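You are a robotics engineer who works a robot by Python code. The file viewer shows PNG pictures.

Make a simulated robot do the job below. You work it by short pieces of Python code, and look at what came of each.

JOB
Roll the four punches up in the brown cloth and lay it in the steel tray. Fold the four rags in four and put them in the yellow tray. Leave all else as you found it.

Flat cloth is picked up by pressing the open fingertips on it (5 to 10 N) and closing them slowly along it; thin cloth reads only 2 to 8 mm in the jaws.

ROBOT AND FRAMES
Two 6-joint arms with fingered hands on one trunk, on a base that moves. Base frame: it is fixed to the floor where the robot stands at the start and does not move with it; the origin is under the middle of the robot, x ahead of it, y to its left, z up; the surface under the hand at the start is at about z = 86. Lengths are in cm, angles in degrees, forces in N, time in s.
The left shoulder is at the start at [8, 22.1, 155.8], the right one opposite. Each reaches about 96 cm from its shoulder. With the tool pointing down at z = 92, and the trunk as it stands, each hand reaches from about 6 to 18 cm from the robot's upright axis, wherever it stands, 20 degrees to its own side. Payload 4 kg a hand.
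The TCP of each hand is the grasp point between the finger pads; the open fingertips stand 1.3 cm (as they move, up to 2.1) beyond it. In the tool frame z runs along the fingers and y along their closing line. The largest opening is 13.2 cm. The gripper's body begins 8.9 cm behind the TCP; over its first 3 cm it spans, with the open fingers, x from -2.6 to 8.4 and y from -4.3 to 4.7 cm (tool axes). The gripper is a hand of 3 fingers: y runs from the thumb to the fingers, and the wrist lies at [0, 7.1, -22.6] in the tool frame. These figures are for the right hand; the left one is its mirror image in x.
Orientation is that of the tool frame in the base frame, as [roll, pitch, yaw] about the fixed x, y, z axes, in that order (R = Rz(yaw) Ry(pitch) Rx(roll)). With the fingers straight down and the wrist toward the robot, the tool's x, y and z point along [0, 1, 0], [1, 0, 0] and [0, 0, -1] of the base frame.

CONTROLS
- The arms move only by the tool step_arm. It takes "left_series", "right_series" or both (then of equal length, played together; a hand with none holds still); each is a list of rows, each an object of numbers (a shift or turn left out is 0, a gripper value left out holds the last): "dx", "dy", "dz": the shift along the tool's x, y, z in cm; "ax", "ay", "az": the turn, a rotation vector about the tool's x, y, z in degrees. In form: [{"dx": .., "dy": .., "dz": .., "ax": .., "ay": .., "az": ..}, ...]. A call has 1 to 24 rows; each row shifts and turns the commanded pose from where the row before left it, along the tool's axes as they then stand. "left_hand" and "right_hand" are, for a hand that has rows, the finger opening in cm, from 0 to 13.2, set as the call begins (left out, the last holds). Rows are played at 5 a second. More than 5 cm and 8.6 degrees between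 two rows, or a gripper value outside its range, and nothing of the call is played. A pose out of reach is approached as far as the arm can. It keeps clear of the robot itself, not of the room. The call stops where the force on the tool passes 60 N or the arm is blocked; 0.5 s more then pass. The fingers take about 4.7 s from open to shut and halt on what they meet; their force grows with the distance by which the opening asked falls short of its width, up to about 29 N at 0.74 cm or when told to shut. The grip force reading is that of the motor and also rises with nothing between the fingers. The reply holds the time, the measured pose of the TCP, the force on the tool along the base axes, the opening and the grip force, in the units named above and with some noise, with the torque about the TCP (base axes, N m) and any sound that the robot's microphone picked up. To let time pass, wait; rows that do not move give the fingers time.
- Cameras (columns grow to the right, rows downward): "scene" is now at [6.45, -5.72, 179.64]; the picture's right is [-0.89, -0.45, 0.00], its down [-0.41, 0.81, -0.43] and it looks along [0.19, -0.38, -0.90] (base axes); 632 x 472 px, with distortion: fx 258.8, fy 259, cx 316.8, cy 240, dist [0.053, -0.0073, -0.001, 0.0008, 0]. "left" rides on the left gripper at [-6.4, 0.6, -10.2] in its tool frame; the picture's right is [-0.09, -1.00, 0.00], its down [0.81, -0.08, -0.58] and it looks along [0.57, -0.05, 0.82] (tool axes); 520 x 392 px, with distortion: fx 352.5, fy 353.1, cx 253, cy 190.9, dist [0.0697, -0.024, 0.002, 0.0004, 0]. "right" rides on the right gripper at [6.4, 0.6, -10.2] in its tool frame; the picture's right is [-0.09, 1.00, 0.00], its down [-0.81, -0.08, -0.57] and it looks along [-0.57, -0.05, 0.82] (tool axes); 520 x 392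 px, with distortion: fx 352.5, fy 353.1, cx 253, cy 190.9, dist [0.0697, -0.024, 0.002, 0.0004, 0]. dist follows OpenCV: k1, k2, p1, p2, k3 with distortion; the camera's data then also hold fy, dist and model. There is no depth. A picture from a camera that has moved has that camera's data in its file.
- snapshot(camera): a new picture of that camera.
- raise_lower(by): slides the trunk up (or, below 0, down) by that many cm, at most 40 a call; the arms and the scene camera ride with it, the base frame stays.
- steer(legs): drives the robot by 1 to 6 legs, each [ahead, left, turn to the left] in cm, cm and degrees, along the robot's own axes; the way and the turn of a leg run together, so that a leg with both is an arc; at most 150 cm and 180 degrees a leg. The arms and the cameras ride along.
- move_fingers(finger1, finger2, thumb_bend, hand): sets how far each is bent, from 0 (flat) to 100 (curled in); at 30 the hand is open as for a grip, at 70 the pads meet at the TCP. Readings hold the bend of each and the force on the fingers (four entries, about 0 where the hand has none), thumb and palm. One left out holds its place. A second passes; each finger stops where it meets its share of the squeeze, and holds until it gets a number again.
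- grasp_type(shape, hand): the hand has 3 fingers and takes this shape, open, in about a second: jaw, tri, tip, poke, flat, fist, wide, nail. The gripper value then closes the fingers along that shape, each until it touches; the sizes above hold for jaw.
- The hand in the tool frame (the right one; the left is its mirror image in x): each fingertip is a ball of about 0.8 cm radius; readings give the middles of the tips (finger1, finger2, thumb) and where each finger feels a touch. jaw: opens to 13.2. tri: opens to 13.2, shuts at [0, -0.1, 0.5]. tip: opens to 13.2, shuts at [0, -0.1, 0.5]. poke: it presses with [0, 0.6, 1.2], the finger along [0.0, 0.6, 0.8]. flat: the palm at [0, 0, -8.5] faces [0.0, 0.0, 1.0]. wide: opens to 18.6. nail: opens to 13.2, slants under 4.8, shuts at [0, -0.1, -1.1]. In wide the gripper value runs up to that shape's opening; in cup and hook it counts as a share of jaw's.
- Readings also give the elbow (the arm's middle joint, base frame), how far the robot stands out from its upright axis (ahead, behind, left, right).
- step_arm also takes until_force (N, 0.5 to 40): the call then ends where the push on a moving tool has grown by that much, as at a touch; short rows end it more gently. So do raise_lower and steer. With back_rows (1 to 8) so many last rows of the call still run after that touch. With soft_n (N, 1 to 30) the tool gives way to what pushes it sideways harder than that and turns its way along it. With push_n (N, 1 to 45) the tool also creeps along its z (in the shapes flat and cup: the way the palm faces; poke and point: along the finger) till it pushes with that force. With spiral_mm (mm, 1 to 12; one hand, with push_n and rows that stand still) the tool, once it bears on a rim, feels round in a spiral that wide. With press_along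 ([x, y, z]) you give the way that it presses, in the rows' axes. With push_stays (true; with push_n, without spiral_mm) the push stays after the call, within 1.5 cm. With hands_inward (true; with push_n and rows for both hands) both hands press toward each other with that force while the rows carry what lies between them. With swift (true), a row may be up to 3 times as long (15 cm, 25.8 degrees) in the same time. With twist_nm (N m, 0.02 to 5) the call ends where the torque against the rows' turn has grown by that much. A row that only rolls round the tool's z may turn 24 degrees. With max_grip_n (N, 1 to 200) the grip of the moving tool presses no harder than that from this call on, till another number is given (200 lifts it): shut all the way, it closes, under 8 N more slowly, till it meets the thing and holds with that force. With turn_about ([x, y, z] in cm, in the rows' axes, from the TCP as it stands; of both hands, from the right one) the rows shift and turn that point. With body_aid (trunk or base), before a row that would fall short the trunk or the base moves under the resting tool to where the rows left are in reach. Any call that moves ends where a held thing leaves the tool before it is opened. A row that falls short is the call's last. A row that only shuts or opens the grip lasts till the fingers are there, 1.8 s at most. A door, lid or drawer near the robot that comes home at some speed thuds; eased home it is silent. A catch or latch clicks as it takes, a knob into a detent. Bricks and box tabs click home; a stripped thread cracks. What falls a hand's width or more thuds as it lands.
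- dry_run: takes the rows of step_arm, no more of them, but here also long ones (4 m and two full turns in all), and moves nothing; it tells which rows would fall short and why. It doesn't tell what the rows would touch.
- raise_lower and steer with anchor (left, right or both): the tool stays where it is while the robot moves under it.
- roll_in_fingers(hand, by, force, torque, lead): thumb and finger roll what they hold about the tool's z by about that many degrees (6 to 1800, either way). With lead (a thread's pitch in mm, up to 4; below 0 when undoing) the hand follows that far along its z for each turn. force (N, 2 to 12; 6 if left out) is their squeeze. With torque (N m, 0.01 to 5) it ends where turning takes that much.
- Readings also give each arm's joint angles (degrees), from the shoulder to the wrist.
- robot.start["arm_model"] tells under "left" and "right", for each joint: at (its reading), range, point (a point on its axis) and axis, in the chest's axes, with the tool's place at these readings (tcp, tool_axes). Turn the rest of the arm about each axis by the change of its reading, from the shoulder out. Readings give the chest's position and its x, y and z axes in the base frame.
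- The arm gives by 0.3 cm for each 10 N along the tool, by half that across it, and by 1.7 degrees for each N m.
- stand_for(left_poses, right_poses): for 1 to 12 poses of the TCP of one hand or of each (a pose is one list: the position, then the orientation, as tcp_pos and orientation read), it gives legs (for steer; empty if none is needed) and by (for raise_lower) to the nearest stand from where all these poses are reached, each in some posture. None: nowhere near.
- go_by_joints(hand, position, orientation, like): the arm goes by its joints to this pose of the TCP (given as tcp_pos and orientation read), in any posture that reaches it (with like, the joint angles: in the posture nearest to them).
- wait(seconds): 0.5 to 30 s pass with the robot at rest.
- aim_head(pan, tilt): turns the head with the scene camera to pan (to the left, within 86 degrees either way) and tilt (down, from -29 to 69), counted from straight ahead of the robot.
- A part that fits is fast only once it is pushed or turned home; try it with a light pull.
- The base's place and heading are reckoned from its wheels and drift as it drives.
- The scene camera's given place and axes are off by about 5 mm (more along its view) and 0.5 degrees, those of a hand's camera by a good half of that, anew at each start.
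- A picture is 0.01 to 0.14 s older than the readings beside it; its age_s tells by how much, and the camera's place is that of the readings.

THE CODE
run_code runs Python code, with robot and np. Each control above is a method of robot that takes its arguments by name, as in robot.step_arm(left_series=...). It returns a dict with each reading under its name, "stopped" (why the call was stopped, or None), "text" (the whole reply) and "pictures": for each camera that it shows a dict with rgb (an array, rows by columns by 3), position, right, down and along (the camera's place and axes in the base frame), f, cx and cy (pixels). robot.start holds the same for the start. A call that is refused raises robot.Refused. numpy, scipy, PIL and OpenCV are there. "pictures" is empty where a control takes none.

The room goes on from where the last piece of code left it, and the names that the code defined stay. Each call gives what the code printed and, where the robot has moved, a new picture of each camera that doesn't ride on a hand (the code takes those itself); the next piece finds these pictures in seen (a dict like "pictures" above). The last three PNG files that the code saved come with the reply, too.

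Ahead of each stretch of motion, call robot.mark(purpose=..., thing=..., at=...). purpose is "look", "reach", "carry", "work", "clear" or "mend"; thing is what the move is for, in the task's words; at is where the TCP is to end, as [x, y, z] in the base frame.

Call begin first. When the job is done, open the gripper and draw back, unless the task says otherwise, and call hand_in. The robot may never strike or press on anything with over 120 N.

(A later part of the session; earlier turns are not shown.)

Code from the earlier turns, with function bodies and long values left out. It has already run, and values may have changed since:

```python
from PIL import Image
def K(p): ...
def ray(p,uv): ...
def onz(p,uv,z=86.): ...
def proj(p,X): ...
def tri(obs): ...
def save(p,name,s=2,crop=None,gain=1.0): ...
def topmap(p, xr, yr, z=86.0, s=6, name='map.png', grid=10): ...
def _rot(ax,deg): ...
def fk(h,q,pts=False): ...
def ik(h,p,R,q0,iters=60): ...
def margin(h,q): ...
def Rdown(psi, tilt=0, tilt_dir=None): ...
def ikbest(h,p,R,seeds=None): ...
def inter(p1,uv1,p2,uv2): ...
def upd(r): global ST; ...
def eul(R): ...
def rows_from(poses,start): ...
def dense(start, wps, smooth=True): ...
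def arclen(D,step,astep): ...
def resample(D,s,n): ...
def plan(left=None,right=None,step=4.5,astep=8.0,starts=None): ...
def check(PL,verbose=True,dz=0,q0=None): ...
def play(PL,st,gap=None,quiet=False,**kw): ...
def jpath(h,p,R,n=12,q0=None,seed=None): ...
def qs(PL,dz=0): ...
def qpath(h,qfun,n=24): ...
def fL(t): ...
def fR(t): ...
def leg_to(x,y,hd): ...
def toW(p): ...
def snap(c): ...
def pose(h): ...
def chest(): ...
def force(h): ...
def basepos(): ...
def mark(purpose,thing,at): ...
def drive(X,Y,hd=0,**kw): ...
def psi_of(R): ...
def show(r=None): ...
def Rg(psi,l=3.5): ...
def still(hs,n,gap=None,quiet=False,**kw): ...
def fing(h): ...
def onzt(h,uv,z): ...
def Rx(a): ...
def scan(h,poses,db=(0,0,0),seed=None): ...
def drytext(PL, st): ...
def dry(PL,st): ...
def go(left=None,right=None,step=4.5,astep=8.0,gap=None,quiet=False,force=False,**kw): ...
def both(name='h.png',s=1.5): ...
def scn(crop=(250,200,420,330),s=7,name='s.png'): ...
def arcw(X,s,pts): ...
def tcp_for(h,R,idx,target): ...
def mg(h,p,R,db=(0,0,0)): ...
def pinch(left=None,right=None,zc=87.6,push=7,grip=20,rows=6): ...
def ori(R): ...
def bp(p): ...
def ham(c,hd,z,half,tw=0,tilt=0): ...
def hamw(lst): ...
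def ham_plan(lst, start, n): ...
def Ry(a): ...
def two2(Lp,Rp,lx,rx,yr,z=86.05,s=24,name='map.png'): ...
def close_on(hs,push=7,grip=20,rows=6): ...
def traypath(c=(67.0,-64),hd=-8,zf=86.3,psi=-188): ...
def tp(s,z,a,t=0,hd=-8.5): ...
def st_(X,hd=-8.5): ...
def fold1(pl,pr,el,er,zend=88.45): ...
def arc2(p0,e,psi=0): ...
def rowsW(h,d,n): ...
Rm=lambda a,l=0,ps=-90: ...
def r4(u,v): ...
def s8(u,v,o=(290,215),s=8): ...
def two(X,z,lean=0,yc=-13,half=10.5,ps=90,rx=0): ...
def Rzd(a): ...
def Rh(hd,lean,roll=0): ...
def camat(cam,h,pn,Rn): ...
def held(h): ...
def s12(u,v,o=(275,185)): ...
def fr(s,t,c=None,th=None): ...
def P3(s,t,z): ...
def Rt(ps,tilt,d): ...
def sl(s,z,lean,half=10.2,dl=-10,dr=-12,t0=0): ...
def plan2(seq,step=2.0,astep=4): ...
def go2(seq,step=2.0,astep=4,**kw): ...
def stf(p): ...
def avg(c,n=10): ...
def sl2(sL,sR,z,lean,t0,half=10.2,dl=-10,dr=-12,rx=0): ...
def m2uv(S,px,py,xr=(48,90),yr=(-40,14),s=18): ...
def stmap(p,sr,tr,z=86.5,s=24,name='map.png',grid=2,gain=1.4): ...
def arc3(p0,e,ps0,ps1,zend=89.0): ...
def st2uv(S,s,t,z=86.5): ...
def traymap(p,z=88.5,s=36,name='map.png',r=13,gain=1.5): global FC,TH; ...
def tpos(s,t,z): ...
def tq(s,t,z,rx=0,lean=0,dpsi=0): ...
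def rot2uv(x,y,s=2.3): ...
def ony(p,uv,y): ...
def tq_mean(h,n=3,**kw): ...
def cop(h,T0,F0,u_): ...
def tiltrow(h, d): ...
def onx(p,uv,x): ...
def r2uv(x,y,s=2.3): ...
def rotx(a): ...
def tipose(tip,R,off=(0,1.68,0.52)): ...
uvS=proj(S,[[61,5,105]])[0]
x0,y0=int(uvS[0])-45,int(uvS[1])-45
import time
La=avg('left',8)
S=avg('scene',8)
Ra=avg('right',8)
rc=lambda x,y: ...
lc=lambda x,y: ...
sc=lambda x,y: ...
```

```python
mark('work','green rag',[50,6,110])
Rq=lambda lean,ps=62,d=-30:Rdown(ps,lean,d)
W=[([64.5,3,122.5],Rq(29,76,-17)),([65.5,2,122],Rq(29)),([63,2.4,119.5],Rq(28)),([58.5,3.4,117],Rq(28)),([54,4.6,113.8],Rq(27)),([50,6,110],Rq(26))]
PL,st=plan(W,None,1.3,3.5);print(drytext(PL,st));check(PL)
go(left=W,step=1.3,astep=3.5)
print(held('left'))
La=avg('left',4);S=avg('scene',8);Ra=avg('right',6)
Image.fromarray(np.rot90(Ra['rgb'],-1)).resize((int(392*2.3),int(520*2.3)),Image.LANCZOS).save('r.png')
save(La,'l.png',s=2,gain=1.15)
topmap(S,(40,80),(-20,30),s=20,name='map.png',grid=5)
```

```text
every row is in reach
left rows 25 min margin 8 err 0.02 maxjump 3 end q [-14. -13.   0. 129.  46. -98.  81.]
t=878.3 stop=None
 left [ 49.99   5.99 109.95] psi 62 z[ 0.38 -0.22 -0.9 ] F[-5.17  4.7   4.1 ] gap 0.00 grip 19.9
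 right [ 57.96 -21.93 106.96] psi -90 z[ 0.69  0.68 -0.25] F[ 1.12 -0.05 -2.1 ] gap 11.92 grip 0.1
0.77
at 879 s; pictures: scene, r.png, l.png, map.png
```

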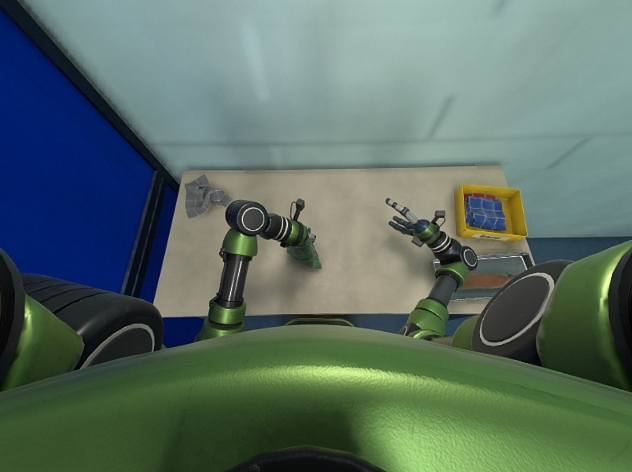

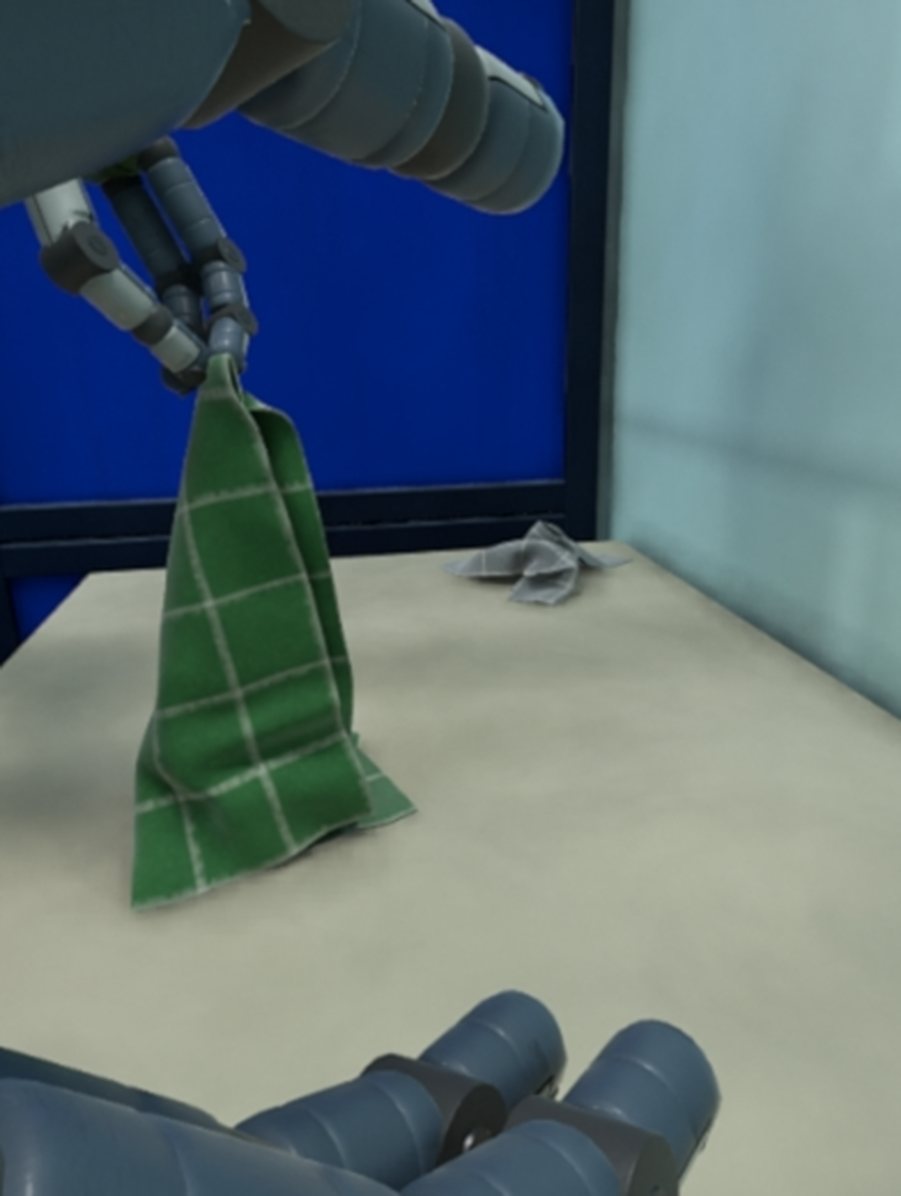

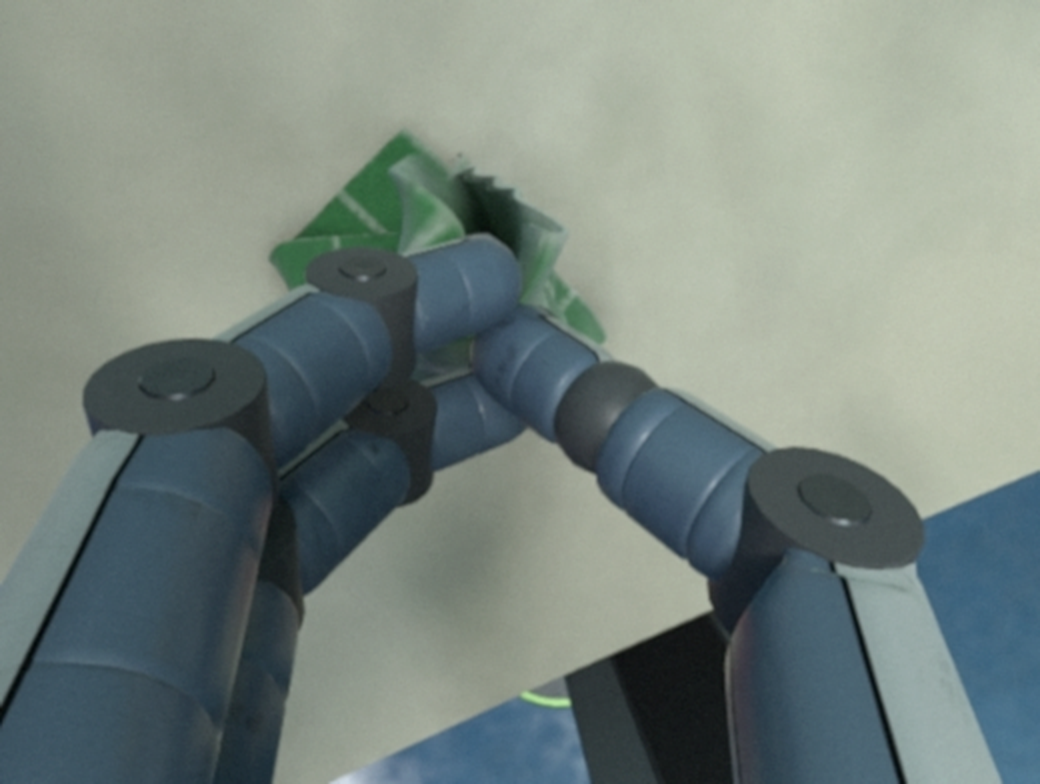

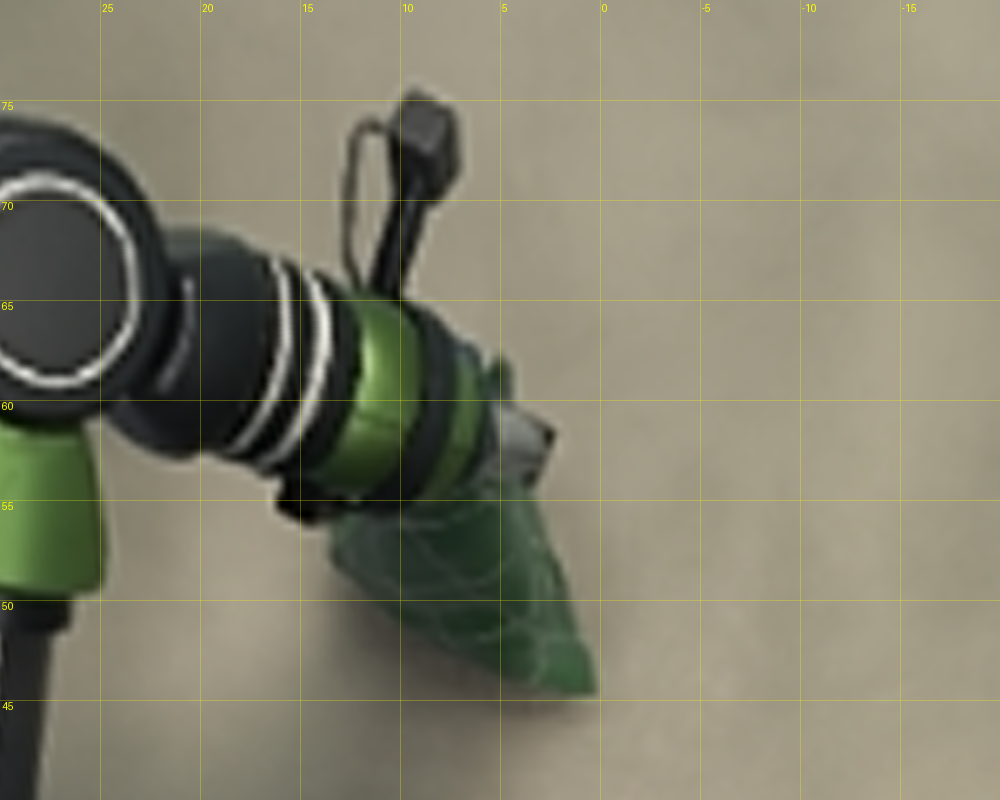

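```python
mark('work','green rag',[51.5,-1.5,110.3])
go(left=[([50.8,2,110.4],Rq(26)),([51.5,-1.5,110.3],Rq(26,58,-34))],step=1.2,astep=3)
La=avg('left',4);S=avg('scene',8);Ra=avg('right',6)
Image.fromarray(np.rot90(Ra['rgb'],-1)).resize((int(392*2.3),int(520*2.3)),Image.LANCZOS).save('r.png')
save(La,'l.png',s=2,gain=1.15)
topmap(La,(40,70),(-15,20),s=25,name='map.png',grid=5)
```

```text
t=880.7 stop=None
 left [ 51.48  -1.53 110.27] psi 58 z[ 0.36 -0.25 -0.9 ] F[-6.31  5.33  3.7 ] gap 0.00 grip 19.7
 right [ 57.97 -21.96 106.94] psi -90 z[ 0.69  0.68 -0.25] F[ 1.39  0.03 -2.1 ] gap 11.92 grip 0.0
at 882 s; pictures: scene, r.png, l.png, map.png
```

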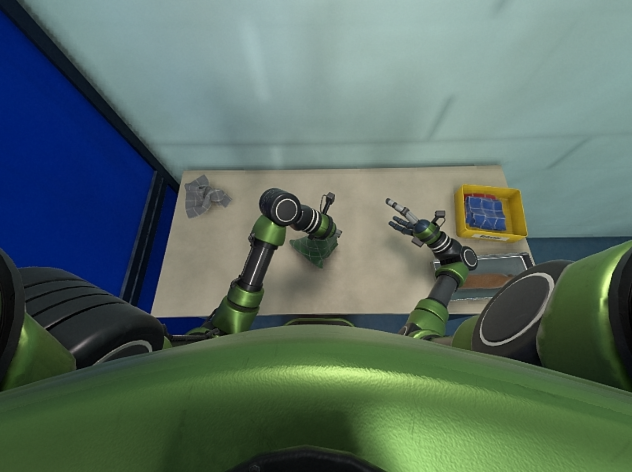

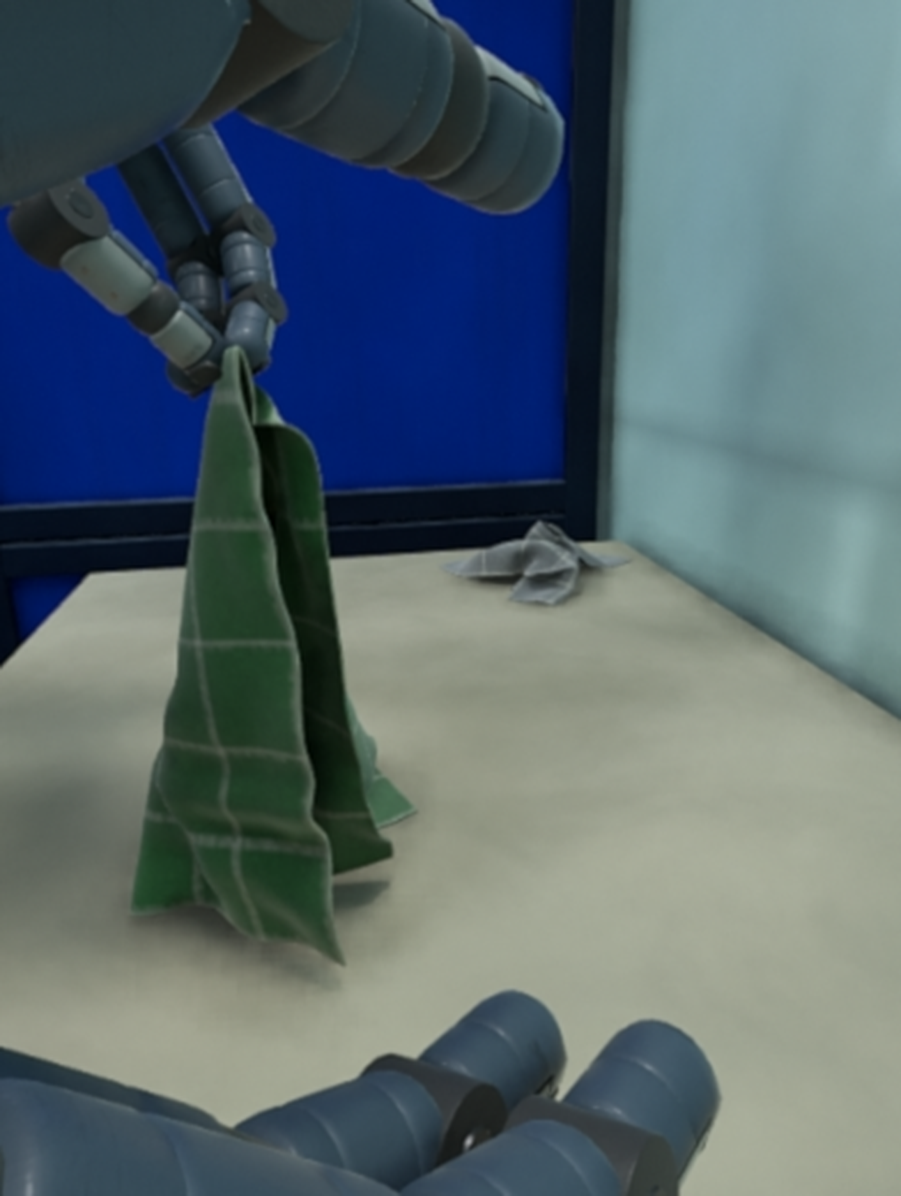

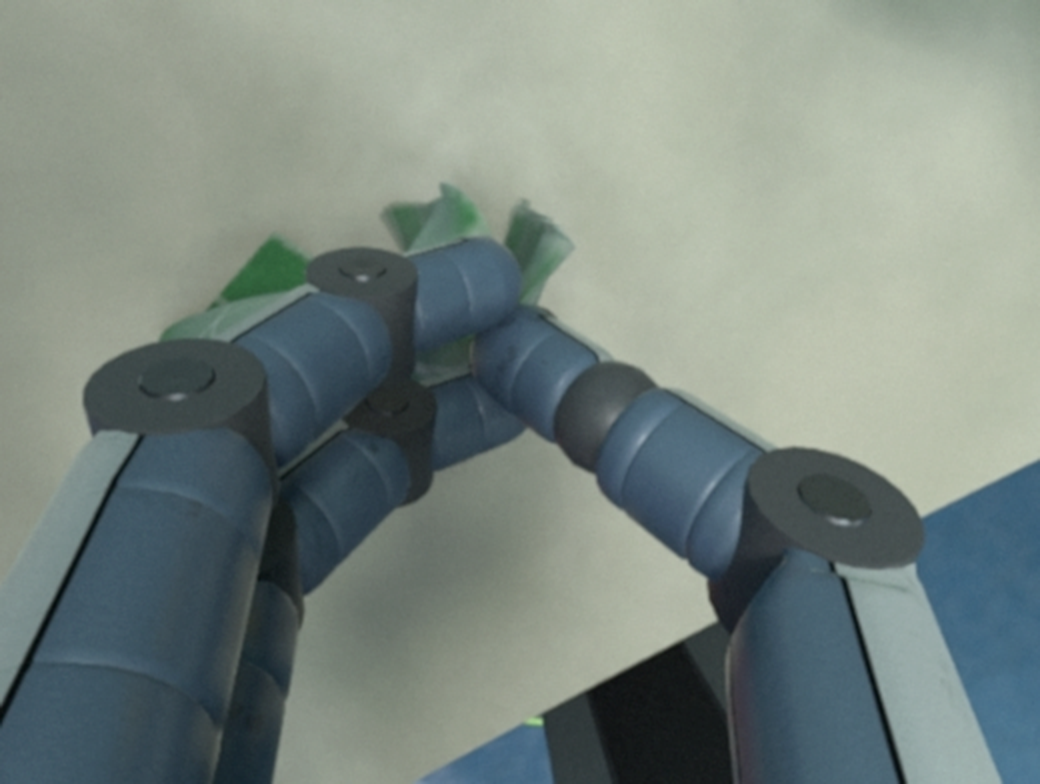

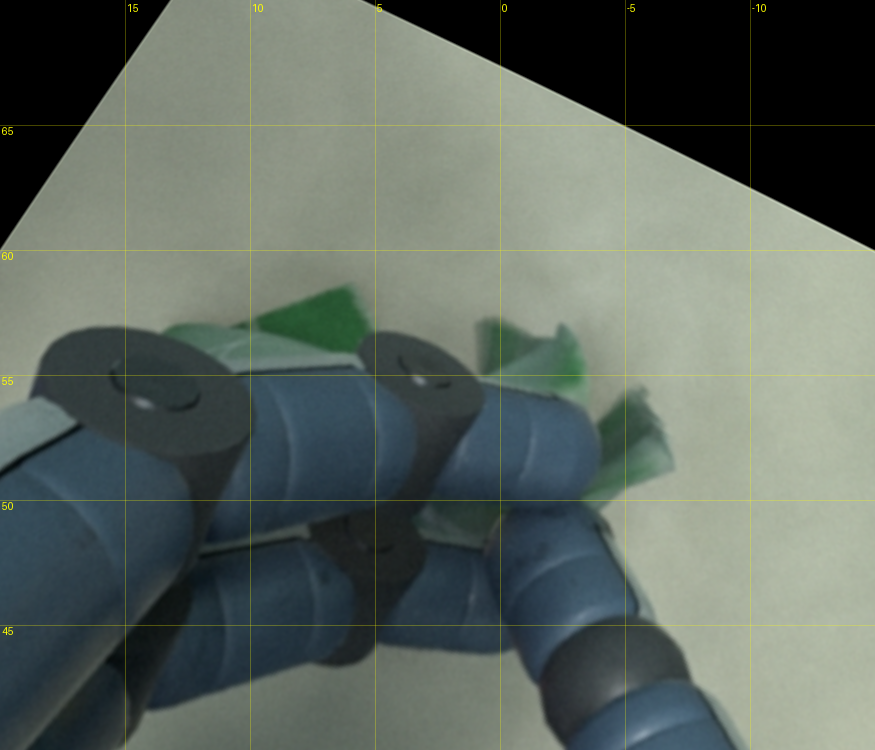

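```python
mark('work','green rag',[54.5,14.5,95.5])
go(left=[([51.6,-1.0,108.7],Rq(25,58,-34)),([52,2,106.5],Rq(22,62,-30)),([53,7,102.7],Rq(16,70,-20)),([54,12,98],Rq(8,80,-10)),([54.5,14.5,95.5],Rdown(88))],step=1.2,astep=4)
print(held('left'))
La=avg('left',4);S=avg('scene',8);Ra=avg('right',6)
Image.fromarray(np.rot90(Ra['rgb'],-1)).resize((int(392*2.3),int(520*2.3)),Image.LANCZOS).save('r.png')
topmap(S,(40,70),(-15,25),s=25,name='map.png',grid=5)
topmap(Ra,(40,70),(-15,20),z=86.3,s=25,name='m2.png',grid=5)
```

```text
t=886.0 stop=None
 left [54.49 14.6  95.55] psi 88 z[ 0.  0. -1.] F[-2.24  2.15  2.1 ] gap 0.00 grip 20.4
 right [ 57.97 -21.92 106.95] psi -90 z[ 0.69  0.68 -0.25] F[ 1.35  0.17 -2.1 ] gap 11.92 grip 0.0
0.77
at 886 s; pictures: scene, r.png, map.png, m2.png
```

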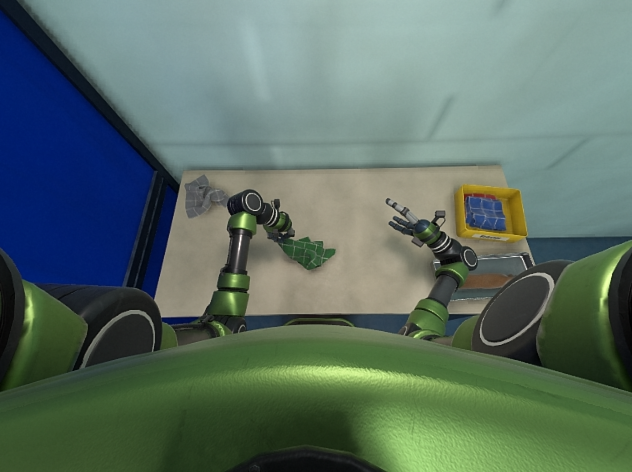

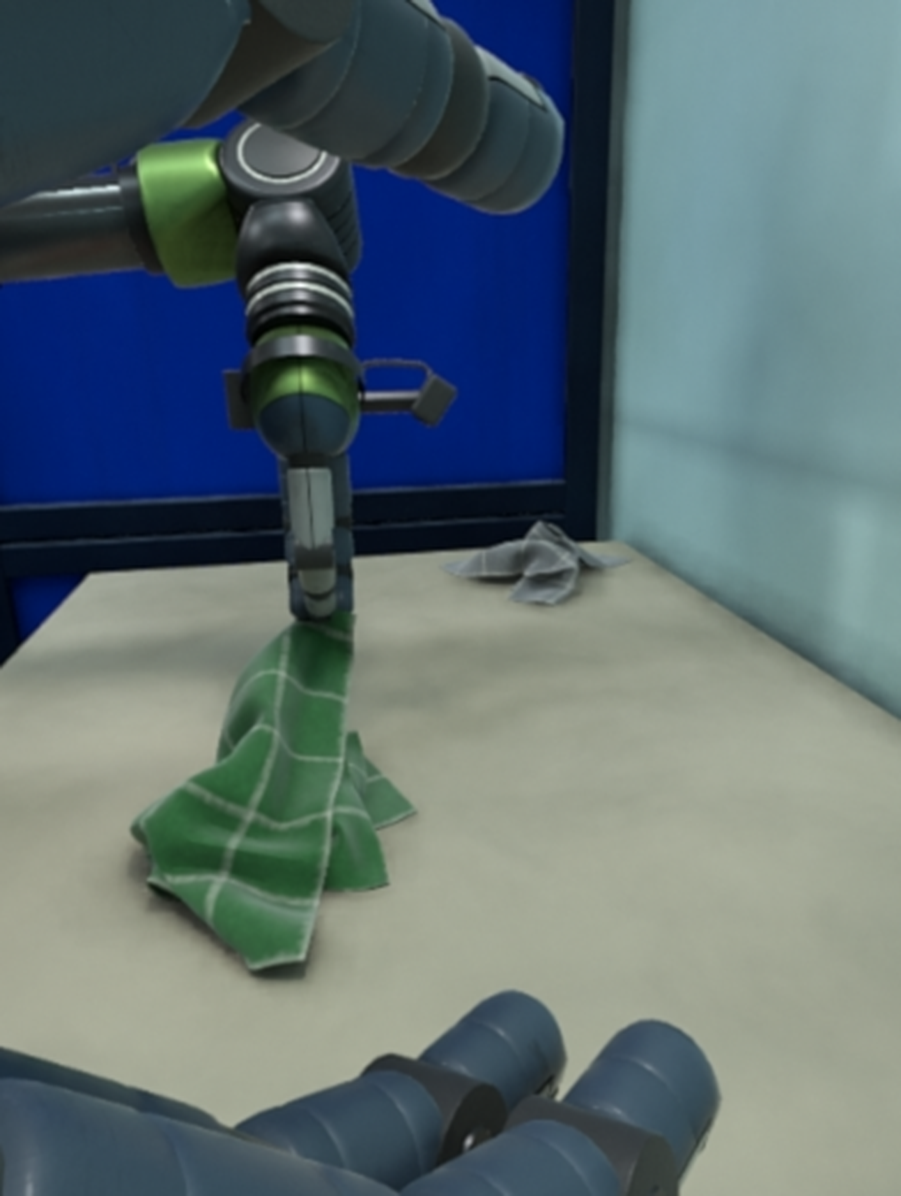

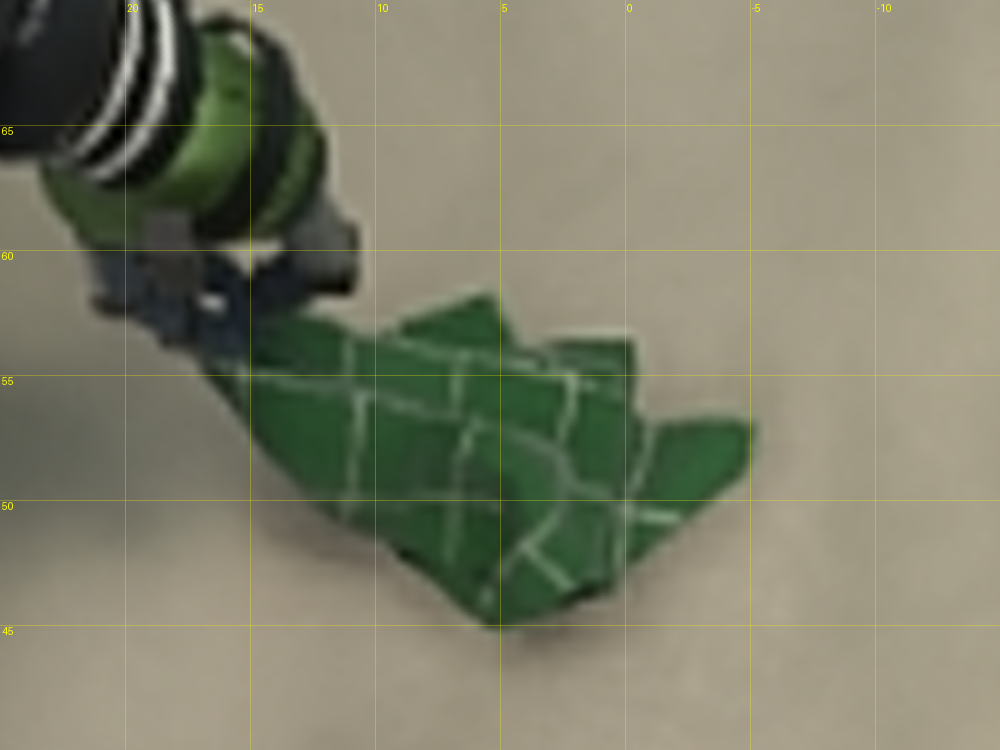

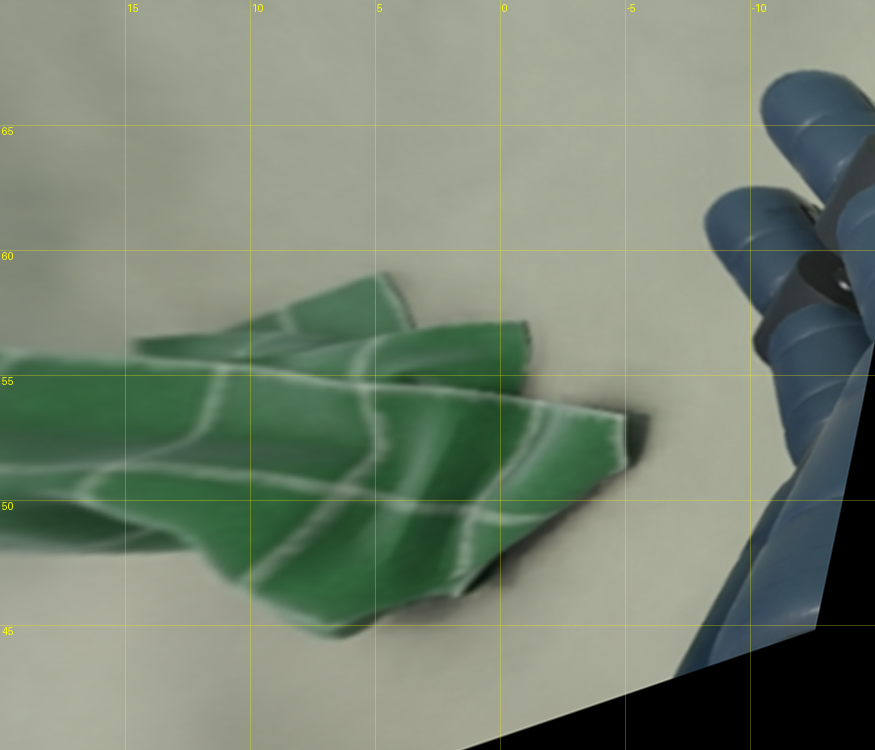

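```python
mark('reach','green rag corner',[52,-4,92.5])
go(right=[([55.5,-15,101.5],Rx(42)@Ry(26)@Rdown(-90)),([53,-8,96],Rx(14)@Ry(8)@Rdown(-93)),([52,-4.2,92.3],Rdown(-96))],step=2.2,astep=5,gap={'right':1.6})
Ra=avg('right',8)
save(Ra,'r.png',s=2,gain=1.15)
topmap(Ra,(44,60),(-10,8),z=86.5,s=50,name='m2.png',grid=2)
```

```text
t=891.1 stop=None
 left [54.49 14.63 95.55] psi 88 z[ 0.  0. -1.] F[-1.99  1.56  2.4 ] gap 0.00 grip 20.1
 right [52.08 -4.23 92.32] psi -96 z[ 0.  0. -1.] F[ 0.48 -1.41 -0.2 ] gap 1.59 grip 0.0
at 891 s; pictures: scene, r.png, m2.png
```

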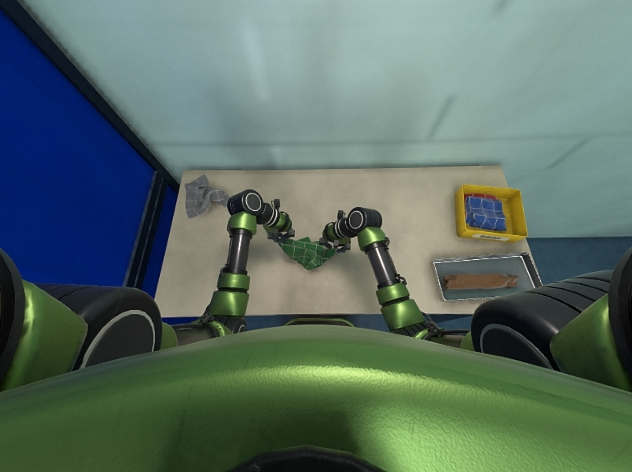

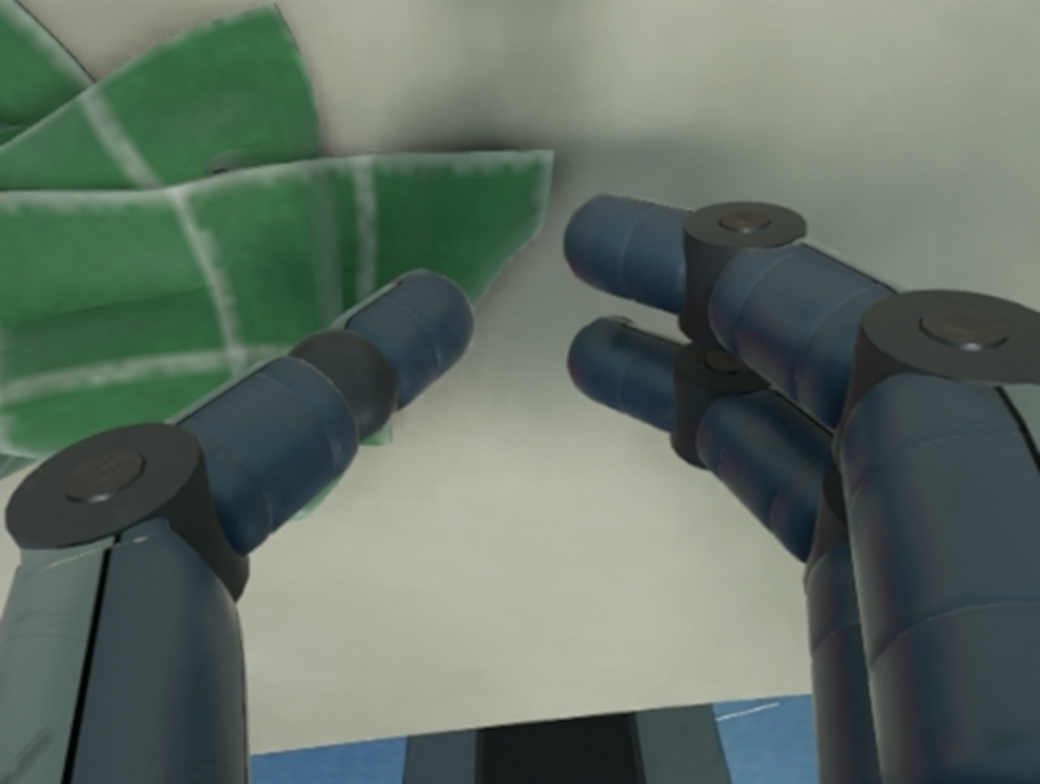

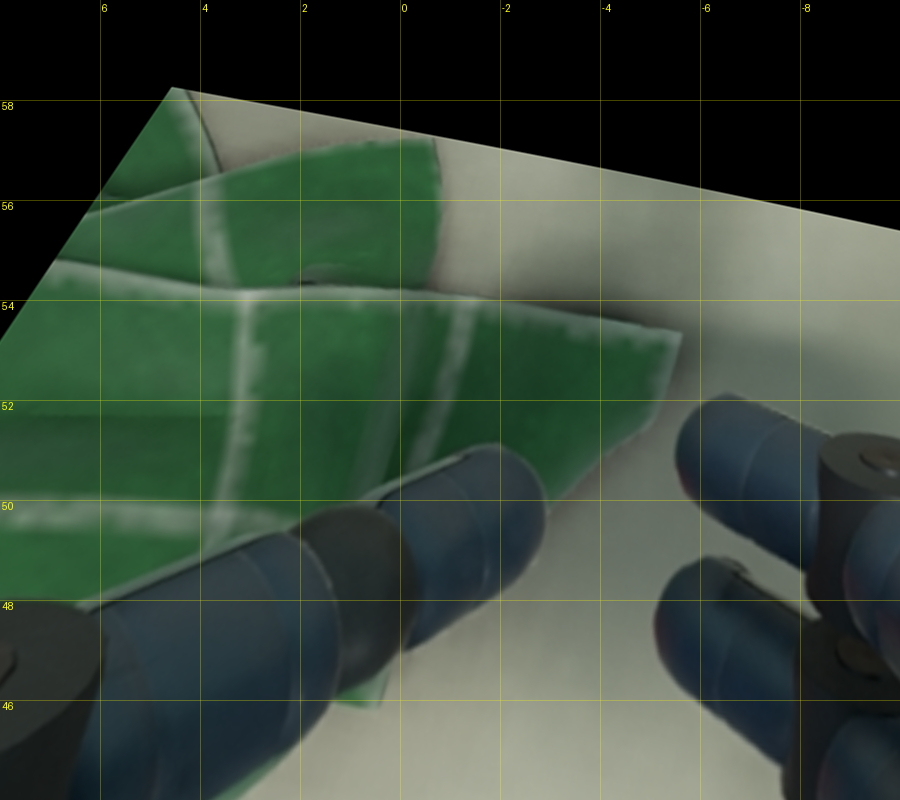

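```python
mark('reach','green rag corner',[52.25,-2.7,87.6])
pinch(right=([52.25,-2.7],Rdown(-111)))
print(held('right'))
mark('work','green rag',[53.5,-4.5,93])
go(right=[([52.4,-3.2,90],Rdown(-108)),([53.5,-4.8,93],Rdown(-100))],step=1.3)
print(held('right'),held('left'));fing('right')
La=avg('left',3);Ra=avg('right',3);save(np.hstack([La['rgb'],Ra['rgb']]),'h.png',s=1.7,gain=1.15)
```

```text
pressed {'right': (array([52.24, -2.67, 87.51]), array([-0.99, -0.14,  9.4 ]))}
t=898.5 stop=None
 left [54.49 14.64 95.56] psi 88 z[ 0.  0. -1.] F[-2.18  2.46  1.5 ] gap 0.00 grip 20.1
 right [52.32 -2.7  87.6 ] psi -111 z[-0.  0. -1.] F[0.41 0.12 5.8 ] gap 0.00 grip 20.4
0.71
t=900.2 stop=None
 left [54.49 14.63 95.56] psi 88 z[ 0.  0. -1.] F[-2.08  1.61  2.  ] gap 0.00 grip 20.6
 right [53.35 -4.78 92.71] psi -100 z[ 0.01 -0.   -1.  ] F[-0.26  0.15 -0.4 ] gap 0.00 grip 2.6
0.64 0.77
right forces [0.0, 0.0, 0.0, 0.0, 0.0, 0.0] tips [[1.2, 0.34, 0.48], [-1.22, 0.35, 0.5], [0.04, -0.29, 0.23]] bend [72.0, 71.0, 70.0] touch [None, None, [-0.07, -1.04, 1.55]]
at 900 s; pictures: scene, h.png
```

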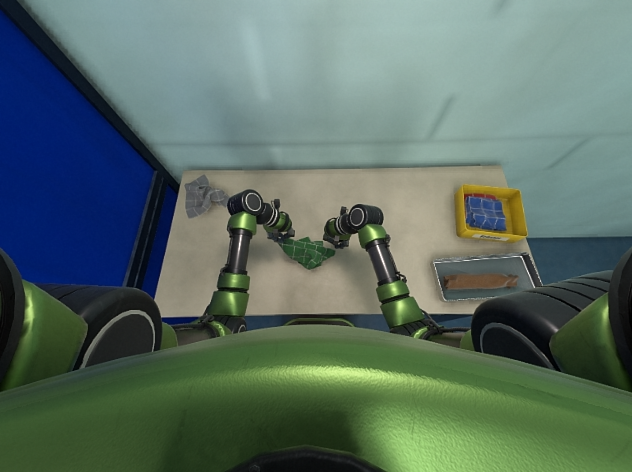

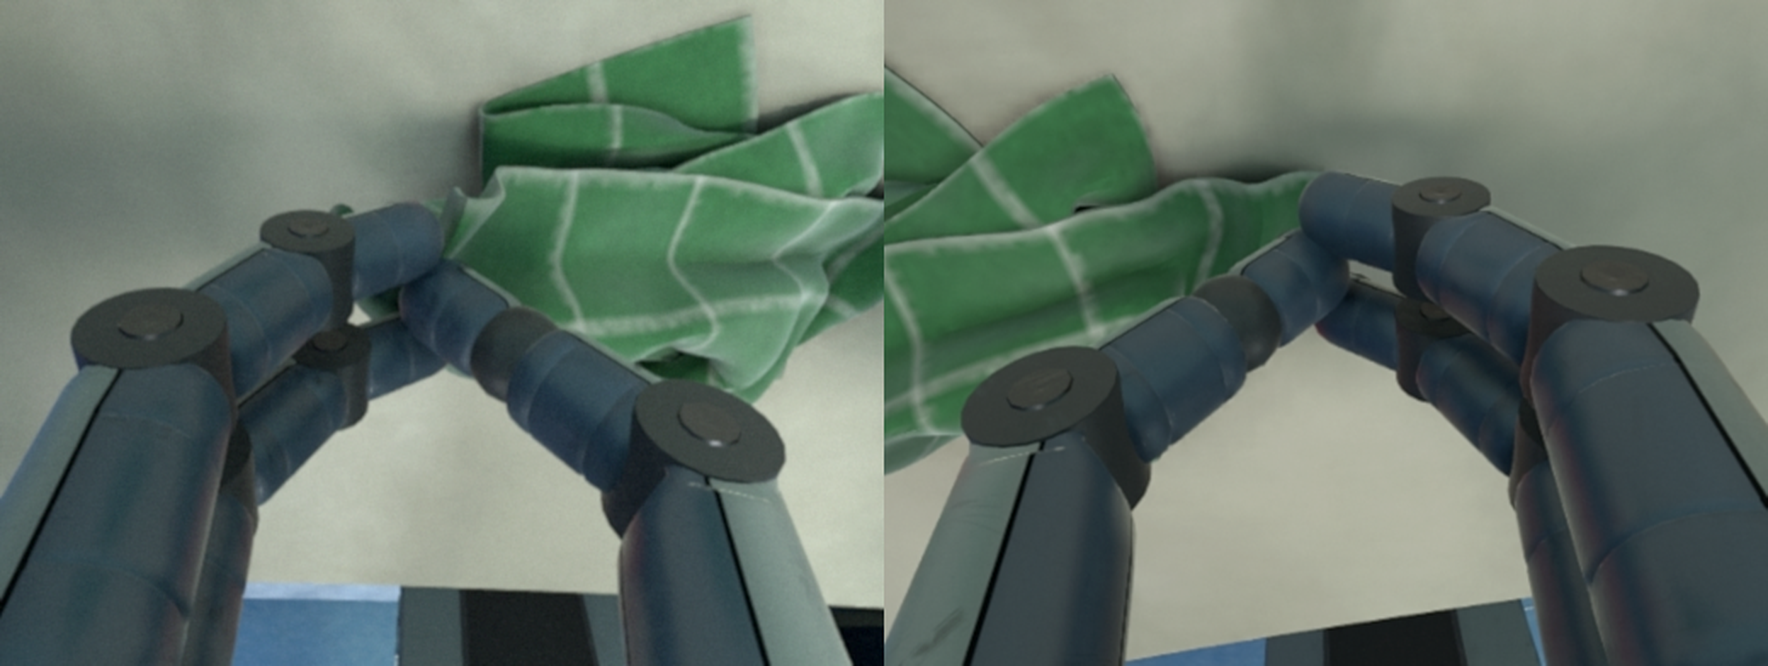

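```python
mark('mend','green rag corner',[52.3,-4.5,92.3])
go(right=[([52.3,-4.5,92.3],Rdown(-102))],step=0.25,astep=1,gap={'right':2.4})
Ra=avg('right',8);S=avg('scene',8)
save(Ra,'r.png',s=2,gain=1.15)
topmap(Ra,(44,60),(-10,8),z=86.5,s=50,name='m2.png',grid=2)
topmap(S,(40,70),(-15,25),s=25,name='map.png',grid=5)
```

```text
t=901.8 stop=None
 left [54.49 14.63 95.55] psi 88 z[ 0.  0. -1.] F[-1.77  1.55  2.2 ] gap 0.00 grip 20.3
 right [52.34 -4.56 92.32] psi -102 z[-0. -0. -1.] F[ 0.31 -0.06 -0.4 ] gap 2.38 grip 0.1
at 902 s; pictures: scene, r.png, m2.png, map.png
```

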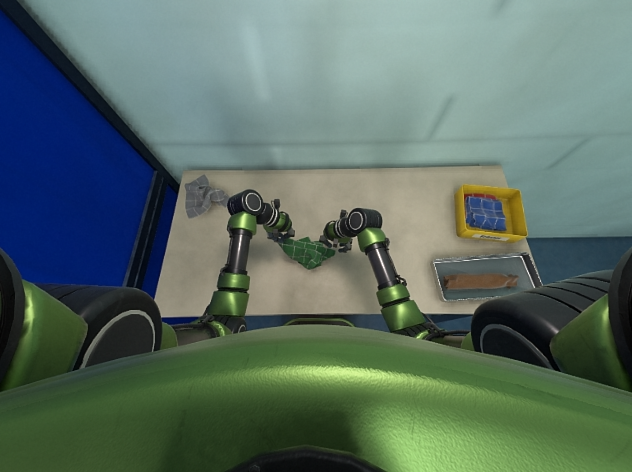

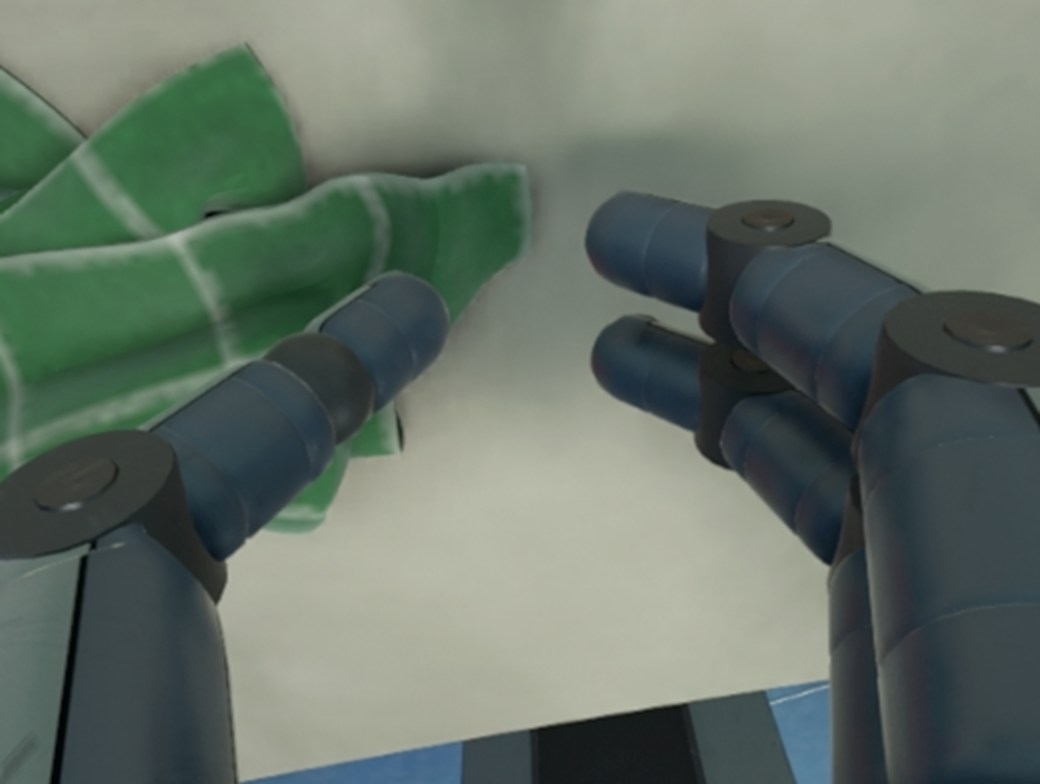

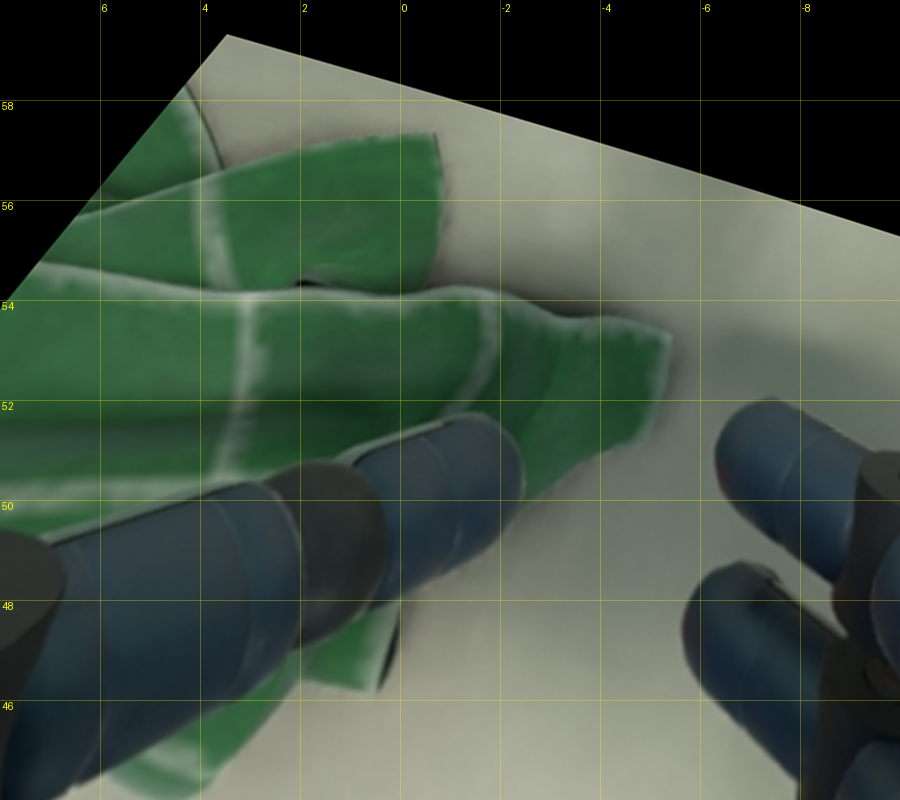

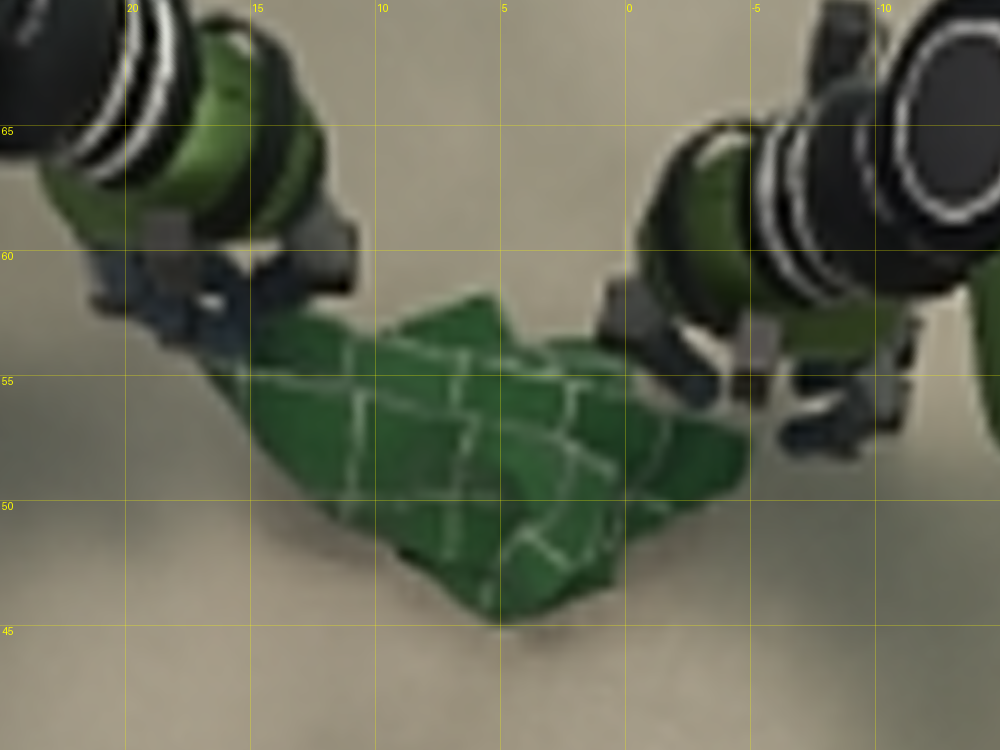

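```python
mark('mend','green rag corner',[57,-8.7,87.6])
off=(0,-2.12,0.37)
Rt=Rdown(-100)@rotx(-7)
go(right=[tipose([52.5,-4.3,88.3],Rt,off)],step=1.3,astep=4,quiet=True)
go(right=[tipose([52.5,-4.3,86.93],Rt,off)],step=0.4,quiet=True)
print(force('right'),pose('right')[0])
go(right=[tipose([55.2,-5.1,86.92],Rt,off),tipose([57.6,-6.6,86.92],Rt,off)],left=[([57,13.7,95.2],Rdown(88)),([59.8,12.6,94.8],Rdown(88))],step=0.7,astep=3,quiet=True)
print(force('right'))
go(right=[tipose([57.7,-6.6,88.3],Rt,off),([57.5,-6.5,91.5],Rdown(-98))],step=1.3,astep=4,gap={'right':2.0})
Ra=avg('right',8);S=avg('scene',8)
save(Ra,'r.png',s=2,gain=1.15)
topmap(Ra,(48,64),(-12,6),z=86.4,s=50,name='m2.png',grid=2)
topmap(S,(40,70),(-15,25),s=25,name='map.png',grid=5)
```

```text
[-1.08  0.94  5.7 ] [52.18 -6.26 87.71]
[-2.13  1.52  9.2 ]
t=908.8 stop=None
 left [59.9  12.52 94.79] psi 88 z[ 0.  0. -1.] F[-2.52  1.85  2.  ] gap 0.00 grip 19.7
 right [57.48 -6.61 91.06] psi -98 z[-0.   -0.01 -1.  ] F[-0.22  0.01 -0.3 ] gap 1.97 grip 0.0
at 909 s; pictures: scene, r.png, m2.png, map.png
```

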